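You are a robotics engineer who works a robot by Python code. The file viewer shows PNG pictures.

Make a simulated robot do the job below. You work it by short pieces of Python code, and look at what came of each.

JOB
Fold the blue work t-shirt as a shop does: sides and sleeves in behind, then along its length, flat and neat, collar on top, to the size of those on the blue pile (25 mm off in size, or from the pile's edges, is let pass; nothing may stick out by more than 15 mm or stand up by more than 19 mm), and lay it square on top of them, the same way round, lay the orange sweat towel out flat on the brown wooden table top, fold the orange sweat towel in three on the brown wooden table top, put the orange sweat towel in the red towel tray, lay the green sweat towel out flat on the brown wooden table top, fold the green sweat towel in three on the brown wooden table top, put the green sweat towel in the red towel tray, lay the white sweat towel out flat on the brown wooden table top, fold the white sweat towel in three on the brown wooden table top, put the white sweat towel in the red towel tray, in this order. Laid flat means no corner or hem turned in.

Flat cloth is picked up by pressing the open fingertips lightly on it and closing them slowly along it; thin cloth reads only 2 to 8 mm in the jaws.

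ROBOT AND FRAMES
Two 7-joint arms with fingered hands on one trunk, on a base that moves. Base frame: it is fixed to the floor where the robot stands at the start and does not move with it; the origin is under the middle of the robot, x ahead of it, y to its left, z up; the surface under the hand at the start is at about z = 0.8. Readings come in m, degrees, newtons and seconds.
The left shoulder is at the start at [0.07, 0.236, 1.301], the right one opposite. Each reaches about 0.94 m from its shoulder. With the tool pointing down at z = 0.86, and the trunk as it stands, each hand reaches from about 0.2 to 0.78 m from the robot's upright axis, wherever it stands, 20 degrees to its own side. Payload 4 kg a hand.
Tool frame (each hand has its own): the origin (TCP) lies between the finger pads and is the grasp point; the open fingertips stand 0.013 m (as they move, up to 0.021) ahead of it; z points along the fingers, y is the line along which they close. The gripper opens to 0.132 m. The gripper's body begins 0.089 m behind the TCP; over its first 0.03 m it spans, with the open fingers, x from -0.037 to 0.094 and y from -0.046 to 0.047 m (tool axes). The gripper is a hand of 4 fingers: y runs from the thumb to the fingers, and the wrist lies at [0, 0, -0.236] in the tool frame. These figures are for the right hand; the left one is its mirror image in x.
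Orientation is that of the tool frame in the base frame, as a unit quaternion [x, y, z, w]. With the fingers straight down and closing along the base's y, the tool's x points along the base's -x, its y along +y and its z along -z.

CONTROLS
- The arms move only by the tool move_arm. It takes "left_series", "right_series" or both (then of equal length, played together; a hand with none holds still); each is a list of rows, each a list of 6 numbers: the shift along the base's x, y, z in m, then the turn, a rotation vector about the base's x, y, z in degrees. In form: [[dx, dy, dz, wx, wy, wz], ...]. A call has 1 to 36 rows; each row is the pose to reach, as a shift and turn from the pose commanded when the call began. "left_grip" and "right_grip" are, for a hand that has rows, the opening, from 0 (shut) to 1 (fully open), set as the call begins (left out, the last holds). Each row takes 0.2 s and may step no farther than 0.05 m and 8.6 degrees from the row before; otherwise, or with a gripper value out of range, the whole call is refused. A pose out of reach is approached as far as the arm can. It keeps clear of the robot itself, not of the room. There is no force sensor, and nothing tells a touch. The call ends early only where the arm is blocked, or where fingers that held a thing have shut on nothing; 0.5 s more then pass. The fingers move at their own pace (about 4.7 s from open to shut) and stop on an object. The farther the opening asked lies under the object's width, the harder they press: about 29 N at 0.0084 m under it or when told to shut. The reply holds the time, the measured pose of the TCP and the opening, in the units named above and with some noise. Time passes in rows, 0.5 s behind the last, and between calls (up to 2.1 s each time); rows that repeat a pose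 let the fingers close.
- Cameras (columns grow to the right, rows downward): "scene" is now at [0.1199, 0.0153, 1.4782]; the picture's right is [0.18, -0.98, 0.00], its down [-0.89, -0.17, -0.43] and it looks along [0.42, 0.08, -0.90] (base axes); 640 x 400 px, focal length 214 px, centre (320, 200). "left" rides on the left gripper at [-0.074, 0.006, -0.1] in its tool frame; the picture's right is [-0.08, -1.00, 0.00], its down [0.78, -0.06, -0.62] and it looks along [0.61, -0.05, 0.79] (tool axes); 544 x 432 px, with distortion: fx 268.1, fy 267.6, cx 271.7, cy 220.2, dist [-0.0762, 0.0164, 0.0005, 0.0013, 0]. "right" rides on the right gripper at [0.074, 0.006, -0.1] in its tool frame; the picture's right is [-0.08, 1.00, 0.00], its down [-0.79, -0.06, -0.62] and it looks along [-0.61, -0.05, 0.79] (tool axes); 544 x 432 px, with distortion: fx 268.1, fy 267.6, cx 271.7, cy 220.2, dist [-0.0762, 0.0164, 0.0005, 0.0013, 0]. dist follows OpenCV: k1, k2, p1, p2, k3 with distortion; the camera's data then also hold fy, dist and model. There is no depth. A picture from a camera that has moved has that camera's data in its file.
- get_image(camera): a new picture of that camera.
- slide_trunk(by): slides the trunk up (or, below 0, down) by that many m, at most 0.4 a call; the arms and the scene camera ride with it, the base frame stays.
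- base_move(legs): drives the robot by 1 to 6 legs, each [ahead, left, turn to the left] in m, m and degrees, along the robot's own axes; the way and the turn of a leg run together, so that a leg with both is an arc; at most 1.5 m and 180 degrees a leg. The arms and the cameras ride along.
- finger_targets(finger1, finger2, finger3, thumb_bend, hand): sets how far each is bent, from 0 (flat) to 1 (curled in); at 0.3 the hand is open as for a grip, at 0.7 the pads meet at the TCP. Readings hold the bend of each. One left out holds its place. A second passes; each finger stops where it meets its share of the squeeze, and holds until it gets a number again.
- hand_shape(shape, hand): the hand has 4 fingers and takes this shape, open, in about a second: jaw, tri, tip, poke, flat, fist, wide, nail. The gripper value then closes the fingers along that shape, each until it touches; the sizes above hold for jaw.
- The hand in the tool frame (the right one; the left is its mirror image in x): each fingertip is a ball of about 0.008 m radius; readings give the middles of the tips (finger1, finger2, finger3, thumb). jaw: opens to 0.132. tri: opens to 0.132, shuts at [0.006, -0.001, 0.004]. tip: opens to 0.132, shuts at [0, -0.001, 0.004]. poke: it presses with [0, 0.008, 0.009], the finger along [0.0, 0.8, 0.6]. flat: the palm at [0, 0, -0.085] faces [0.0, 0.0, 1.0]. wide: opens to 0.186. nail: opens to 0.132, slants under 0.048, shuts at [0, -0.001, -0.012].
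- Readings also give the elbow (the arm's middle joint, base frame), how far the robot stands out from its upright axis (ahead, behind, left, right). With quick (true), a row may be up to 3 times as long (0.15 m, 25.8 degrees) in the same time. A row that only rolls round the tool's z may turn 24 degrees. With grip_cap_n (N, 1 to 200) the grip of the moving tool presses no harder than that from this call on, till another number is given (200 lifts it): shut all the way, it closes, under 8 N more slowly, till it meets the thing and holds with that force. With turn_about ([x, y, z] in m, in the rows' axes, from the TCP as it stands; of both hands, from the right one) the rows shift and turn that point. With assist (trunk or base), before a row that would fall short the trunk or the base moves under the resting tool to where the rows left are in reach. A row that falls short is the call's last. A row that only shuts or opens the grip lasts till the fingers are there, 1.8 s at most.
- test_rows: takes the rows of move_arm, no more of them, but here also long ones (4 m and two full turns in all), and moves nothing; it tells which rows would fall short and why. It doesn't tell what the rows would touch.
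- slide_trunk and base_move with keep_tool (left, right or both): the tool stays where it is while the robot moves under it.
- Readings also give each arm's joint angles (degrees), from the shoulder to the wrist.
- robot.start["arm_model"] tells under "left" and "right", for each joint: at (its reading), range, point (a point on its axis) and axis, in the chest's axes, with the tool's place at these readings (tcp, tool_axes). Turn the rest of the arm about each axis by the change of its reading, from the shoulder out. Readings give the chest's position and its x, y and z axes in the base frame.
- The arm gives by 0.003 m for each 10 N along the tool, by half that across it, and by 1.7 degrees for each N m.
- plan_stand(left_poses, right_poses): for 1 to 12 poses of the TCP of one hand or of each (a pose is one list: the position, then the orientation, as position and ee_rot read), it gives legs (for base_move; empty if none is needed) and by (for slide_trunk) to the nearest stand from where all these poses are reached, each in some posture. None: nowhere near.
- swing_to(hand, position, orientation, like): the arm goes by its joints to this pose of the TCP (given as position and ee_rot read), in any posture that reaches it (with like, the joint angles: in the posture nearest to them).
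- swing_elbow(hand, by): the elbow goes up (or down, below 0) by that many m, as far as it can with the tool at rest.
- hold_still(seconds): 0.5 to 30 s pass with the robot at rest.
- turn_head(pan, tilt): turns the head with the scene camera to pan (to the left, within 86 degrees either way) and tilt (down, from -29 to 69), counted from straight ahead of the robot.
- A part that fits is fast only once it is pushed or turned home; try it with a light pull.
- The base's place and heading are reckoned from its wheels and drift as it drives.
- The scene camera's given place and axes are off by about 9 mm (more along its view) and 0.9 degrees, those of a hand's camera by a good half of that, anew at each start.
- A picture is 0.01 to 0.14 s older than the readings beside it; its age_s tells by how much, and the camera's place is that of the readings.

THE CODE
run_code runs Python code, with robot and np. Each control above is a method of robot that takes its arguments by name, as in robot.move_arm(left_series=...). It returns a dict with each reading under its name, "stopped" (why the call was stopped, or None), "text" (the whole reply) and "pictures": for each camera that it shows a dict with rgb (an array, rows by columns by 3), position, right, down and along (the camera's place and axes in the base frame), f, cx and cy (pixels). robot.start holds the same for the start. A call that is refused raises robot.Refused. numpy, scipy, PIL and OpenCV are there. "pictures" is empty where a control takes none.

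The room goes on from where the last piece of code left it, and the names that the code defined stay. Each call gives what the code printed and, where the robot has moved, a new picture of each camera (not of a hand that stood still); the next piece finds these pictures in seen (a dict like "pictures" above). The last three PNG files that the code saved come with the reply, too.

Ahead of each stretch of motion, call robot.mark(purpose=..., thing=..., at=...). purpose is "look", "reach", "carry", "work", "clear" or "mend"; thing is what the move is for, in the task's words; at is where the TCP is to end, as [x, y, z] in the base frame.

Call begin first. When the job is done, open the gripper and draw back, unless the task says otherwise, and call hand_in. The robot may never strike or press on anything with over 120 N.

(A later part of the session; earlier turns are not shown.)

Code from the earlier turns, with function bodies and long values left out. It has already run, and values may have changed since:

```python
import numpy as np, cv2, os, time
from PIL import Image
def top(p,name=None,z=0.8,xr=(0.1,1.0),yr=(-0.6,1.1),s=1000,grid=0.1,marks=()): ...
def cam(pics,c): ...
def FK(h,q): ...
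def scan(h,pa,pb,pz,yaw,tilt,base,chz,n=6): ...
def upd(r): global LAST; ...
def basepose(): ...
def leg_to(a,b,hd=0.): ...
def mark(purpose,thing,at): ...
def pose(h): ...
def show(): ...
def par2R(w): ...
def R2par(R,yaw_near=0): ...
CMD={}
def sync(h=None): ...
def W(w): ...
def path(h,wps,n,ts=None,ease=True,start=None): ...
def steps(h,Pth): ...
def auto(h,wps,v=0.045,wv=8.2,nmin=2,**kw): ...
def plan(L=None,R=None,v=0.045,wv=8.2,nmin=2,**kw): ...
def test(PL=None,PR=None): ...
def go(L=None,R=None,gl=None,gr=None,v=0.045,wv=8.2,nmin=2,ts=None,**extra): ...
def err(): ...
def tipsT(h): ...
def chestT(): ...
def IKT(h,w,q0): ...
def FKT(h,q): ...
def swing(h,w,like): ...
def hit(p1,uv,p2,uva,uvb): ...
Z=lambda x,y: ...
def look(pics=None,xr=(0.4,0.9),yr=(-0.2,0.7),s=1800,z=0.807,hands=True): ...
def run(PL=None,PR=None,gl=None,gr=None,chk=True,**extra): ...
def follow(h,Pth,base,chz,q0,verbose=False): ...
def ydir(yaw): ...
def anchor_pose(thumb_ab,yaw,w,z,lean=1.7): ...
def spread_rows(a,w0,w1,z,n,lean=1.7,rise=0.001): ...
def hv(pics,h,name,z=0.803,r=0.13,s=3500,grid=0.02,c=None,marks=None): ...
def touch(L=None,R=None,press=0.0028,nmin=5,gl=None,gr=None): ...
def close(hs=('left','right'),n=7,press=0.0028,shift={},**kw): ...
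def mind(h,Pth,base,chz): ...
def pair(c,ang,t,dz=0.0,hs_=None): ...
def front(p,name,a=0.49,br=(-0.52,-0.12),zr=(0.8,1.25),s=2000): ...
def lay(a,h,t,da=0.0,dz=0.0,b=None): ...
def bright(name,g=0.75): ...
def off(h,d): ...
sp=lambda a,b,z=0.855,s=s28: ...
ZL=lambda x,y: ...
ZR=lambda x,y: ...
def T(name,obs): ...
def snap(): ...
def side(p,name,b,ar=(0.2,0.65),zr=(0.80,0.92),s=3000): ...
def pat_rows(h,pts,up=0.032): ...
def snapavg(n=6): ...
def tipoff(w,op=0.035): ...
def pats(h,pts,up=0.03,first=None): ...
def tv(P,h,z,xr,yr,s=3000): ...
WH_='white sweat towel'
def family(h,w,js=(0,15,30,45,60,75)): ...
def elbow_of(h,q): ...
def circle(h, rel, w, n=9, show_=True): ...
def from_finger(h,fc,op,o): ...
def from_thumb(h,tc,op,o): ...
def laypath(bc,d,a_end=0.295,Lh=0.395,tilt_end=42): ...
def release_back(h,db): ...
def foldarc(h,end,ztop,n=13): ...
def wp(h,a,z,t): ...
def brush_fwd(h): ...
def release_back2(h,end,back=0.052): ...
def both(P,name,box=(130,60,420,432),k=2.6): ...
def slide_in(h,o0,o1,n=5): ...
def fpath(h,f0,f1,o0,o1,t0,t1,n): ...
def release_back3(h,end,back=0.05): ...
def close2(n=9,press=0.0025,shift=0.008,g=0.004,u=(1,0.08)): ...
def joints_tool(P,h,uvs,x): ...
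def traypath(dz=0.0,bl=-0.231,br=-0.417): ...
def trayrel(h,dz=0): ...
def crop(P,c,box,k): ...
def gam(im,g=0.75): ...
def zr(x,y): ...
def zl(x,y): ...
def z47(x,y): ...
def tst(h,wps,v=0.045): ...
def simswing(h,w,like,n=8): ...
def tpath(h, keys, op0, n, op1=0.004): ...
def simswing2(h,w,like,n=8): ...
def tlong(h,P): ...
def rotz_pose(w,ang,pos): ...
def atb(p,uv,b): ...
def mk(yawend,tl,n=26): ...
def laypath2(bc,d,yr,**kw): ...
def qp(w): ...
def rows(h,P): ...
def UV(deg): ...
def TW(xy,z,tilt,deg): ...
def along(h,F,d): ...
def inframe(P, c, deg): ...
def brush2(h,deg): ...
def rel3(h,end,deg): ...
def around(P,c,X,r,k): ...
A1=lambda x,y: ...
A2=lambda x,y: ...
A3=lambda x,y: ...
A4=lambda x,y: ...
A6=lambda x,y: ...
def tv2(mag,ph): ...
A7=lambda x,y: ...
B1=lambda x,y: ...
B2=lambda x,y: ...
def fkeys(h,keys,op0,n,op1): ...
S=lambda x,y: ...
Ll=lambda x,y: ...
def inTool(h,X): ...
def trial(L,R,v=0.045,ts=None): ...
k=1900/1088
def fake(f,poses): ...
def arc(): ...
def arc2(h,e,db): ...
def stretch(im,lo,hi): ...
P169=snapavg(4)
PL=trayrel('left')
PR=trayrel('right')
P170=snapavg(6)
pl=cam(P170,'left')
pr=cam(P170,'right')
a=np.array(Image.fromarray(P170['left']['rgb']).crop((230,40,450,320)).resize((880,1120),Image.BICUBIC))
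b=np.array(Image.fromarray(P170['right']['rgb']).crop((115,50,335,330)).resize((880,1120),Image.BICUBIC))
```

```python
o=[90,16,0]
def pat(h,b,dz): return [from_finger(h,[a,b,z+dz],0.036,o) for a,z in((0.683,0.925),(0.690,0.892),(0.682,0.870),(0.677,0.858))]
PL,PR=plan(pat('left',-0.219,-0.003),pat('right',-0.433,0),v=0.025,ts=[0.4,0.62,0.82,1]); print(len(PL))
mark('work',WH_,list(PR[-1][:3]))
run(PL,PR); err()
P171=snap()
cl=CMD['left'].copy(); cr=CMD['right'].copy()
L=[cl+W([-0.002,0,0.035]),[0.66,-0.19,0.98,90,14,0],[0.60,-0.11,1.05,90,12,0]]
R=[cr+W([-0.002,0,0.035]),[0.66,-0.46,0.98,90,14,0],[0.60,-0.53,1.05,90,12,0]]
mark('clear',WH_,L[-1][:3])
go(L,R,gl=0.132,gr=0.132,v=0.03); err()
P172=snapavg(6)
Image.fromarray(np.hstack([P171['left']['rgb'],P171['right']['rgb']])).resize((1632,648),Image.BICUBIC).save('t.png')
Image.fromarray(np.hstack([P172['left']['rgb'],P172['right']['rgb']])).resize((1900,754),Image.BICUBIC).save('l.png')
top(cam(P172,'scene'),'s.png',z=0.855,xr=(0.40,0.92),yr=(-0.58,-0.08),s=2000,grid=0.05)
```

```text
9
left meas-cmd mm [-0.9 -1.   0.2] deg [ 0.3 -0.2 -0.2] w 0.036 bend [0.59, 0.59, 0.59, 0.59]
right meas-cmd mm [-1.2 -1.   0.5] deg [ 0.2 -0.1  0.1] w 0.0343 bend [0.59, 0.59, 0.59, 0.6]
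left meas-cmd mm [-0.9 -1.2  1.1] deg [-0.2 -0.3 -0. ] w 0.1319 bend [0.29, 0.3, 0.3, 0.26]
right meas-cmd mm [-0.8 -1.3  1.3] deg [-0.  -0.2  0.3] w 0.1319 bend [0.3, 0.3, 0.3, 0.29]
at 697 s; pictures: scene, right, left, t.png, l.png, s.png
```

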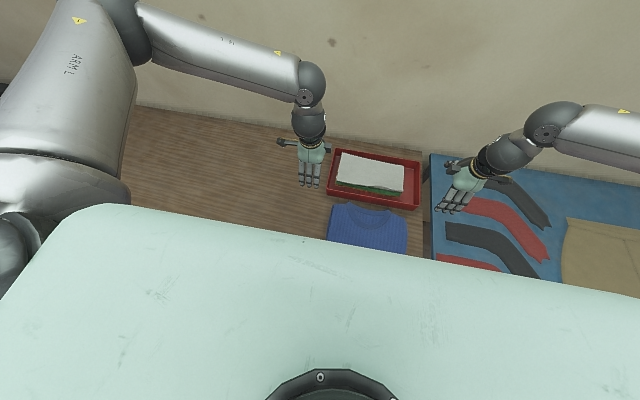

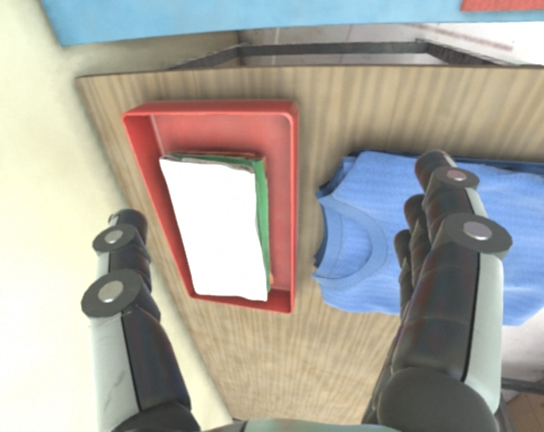

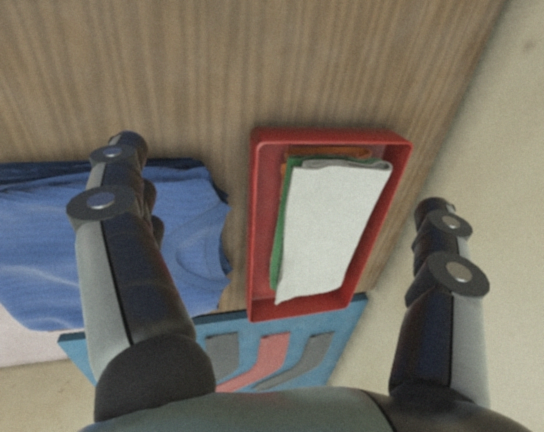

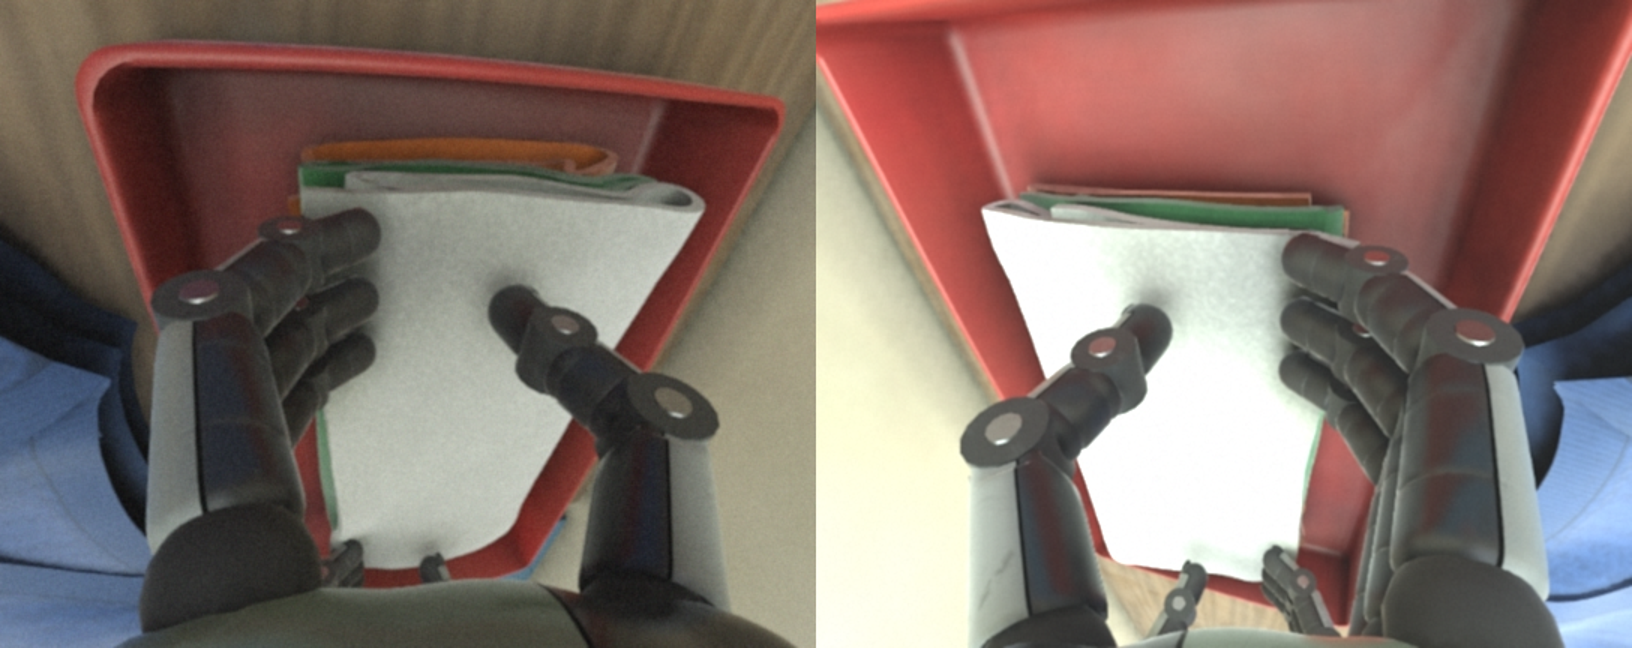

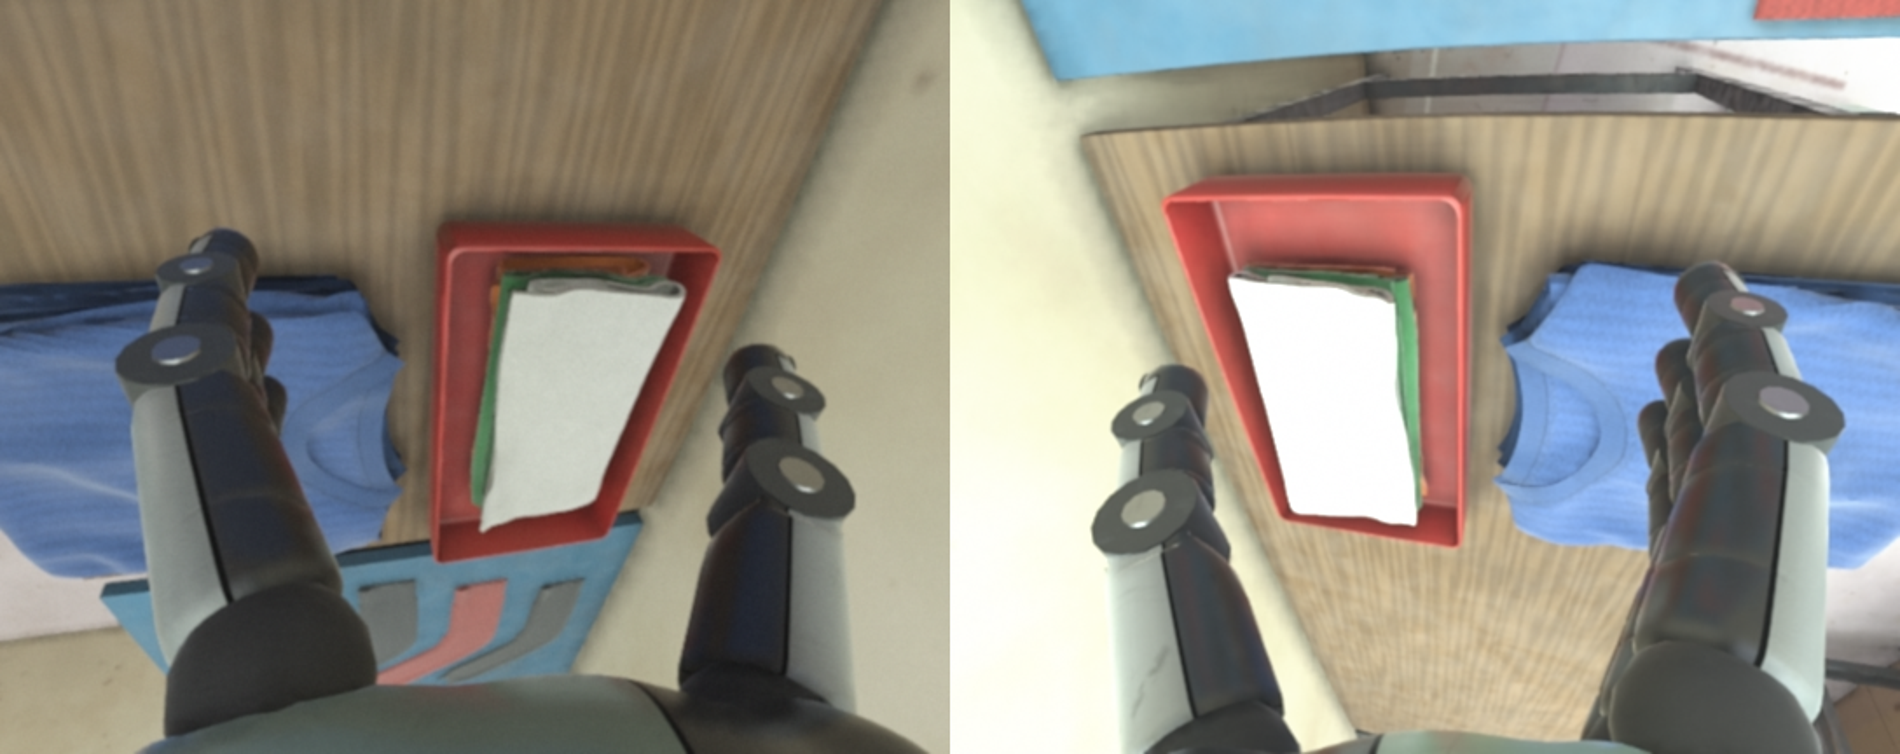

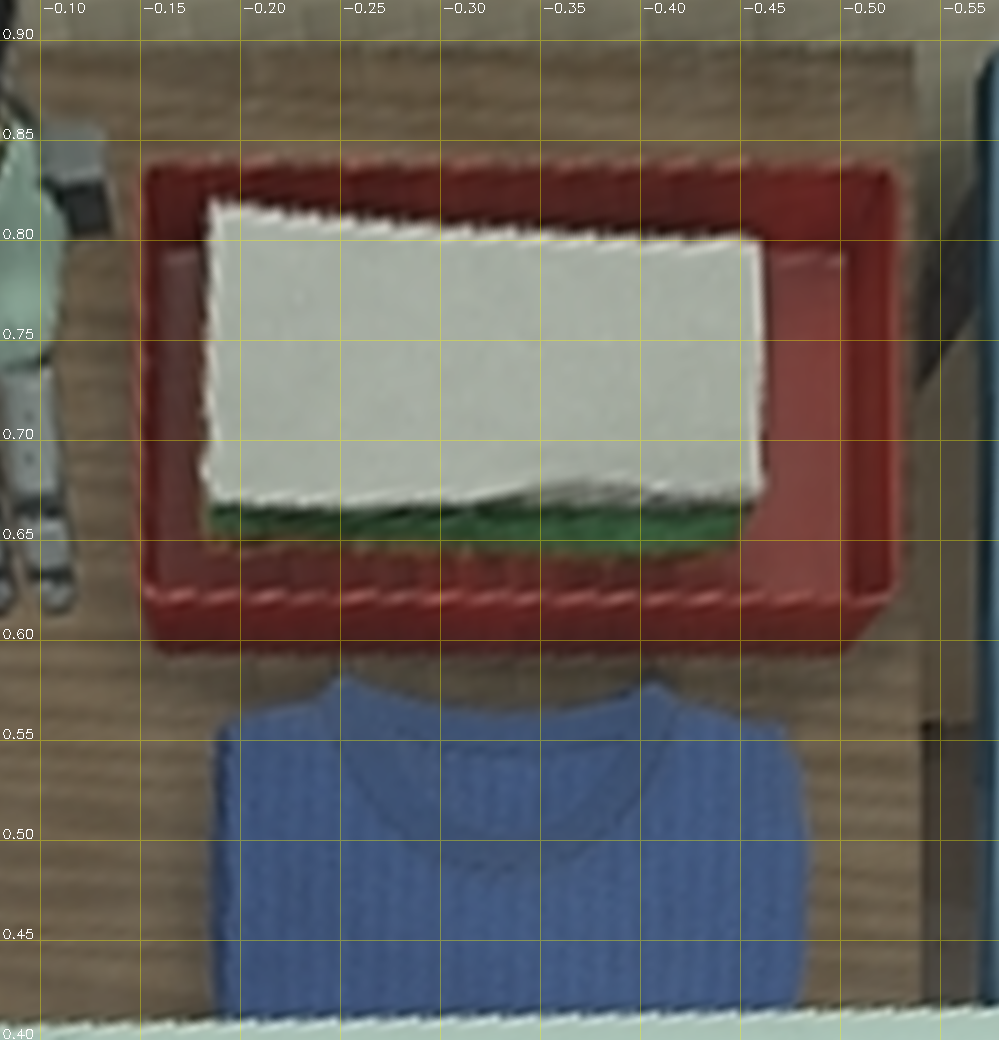

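```python
pl=cam(P172,'left'); pr=cam(P172,'right'); ps=cam(P172,'scene')
T('hemR',[(pl,np.array([482,531])/k),(pr,np.array([1392-950,303])/k)])
T('hemL',[(pl,np.array([511,292])/k),(pr,np.array([1415-950,525])/k)])
T('farR',[(pl,np.array([594,502])/k),(pr,np.array([1229-950,280])/k)])
T('farL',[(pl,np.array([685,290])/k),(pr,np.array([1290-950,511])/k)])
top(pl,'t.png',z=0.85,xr=(0.20,0.88),yr=(-0.56,-0.10),s=1600,grid=0.05); top(pr,'r.png',z=0.85,xr=(0.20,0.88),yr=(-0.56,-0.10),s=1600,grid=0.05)
Image.fromarray(np.hstack([np.array(Image.open('t.png')),np.array(Image.open('r.png'))])).save('r.png')
Image.fromarray(P172['scene']['rgb']).resize((1280,800),Image.BICUBIC).save('s.png')
```

```text
hemR [ 0.6639 -0.4618  0.877 ] [[0.4, 0.1], [0.7, -0.1]]
hemL [ 0.6672 -0.1903  0.8631] [[3.2, 0.4], [2.2, -0.3]]
farR [ 0.8019 -0.4647  0.8585] [[0.5, 0.2], [0.8, -0.2]]
farL [ 0.8096 -0.1898  0.8695] [[4.1, 1.3], [2.8, -1.1]]
at 697 s; pictures: t.png, r.png, s.png
```

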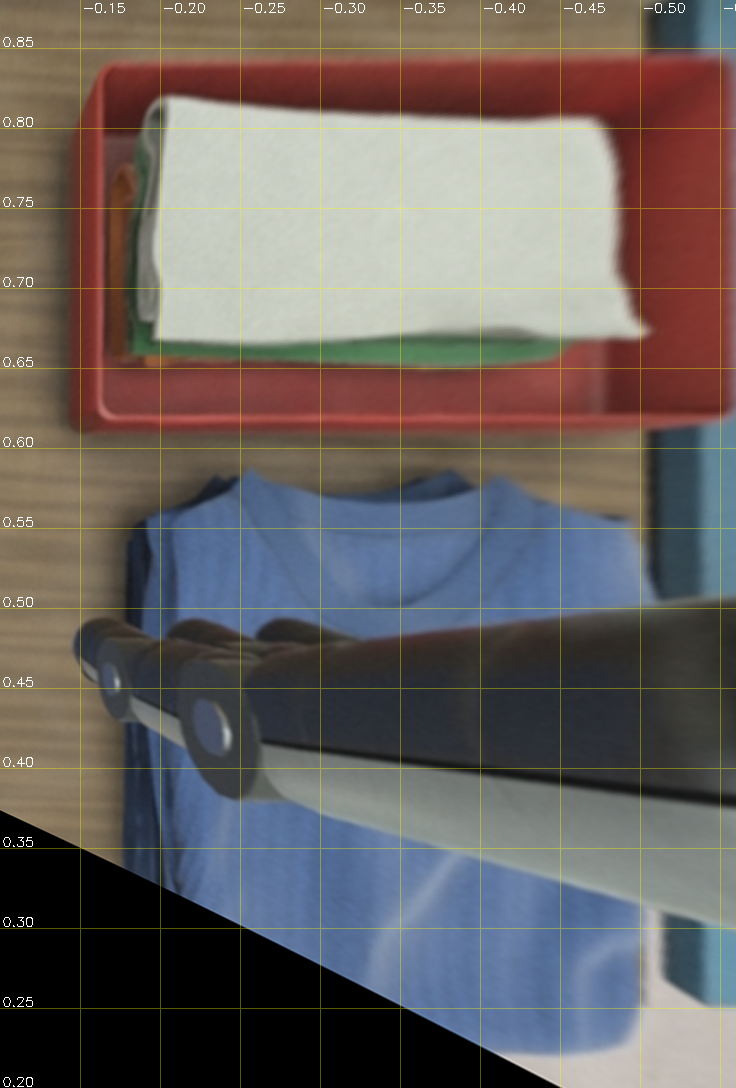

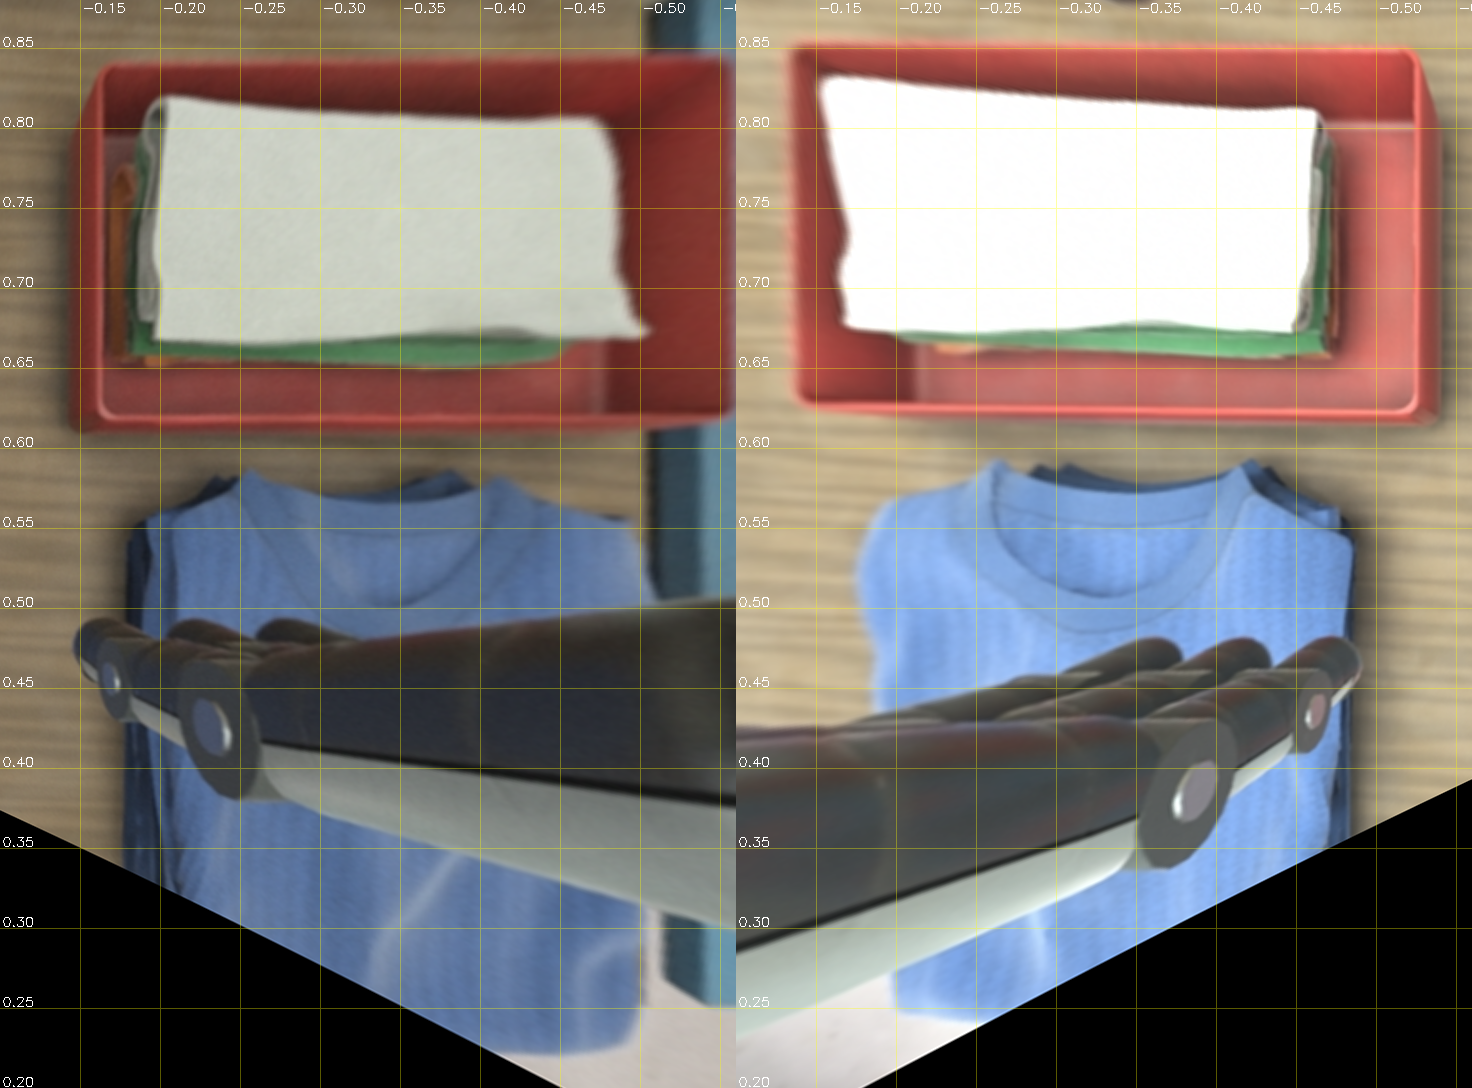

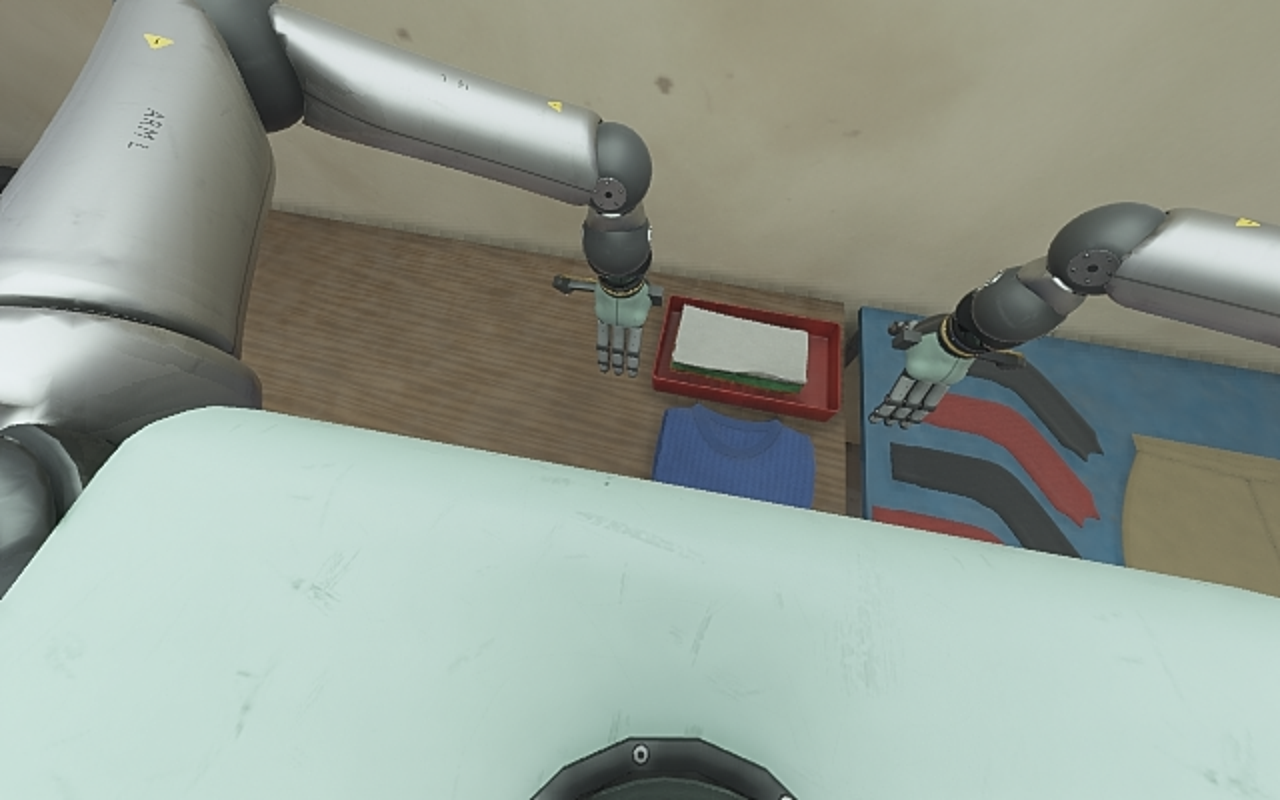

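Request:
hand_in()

```text
Handed in.
```

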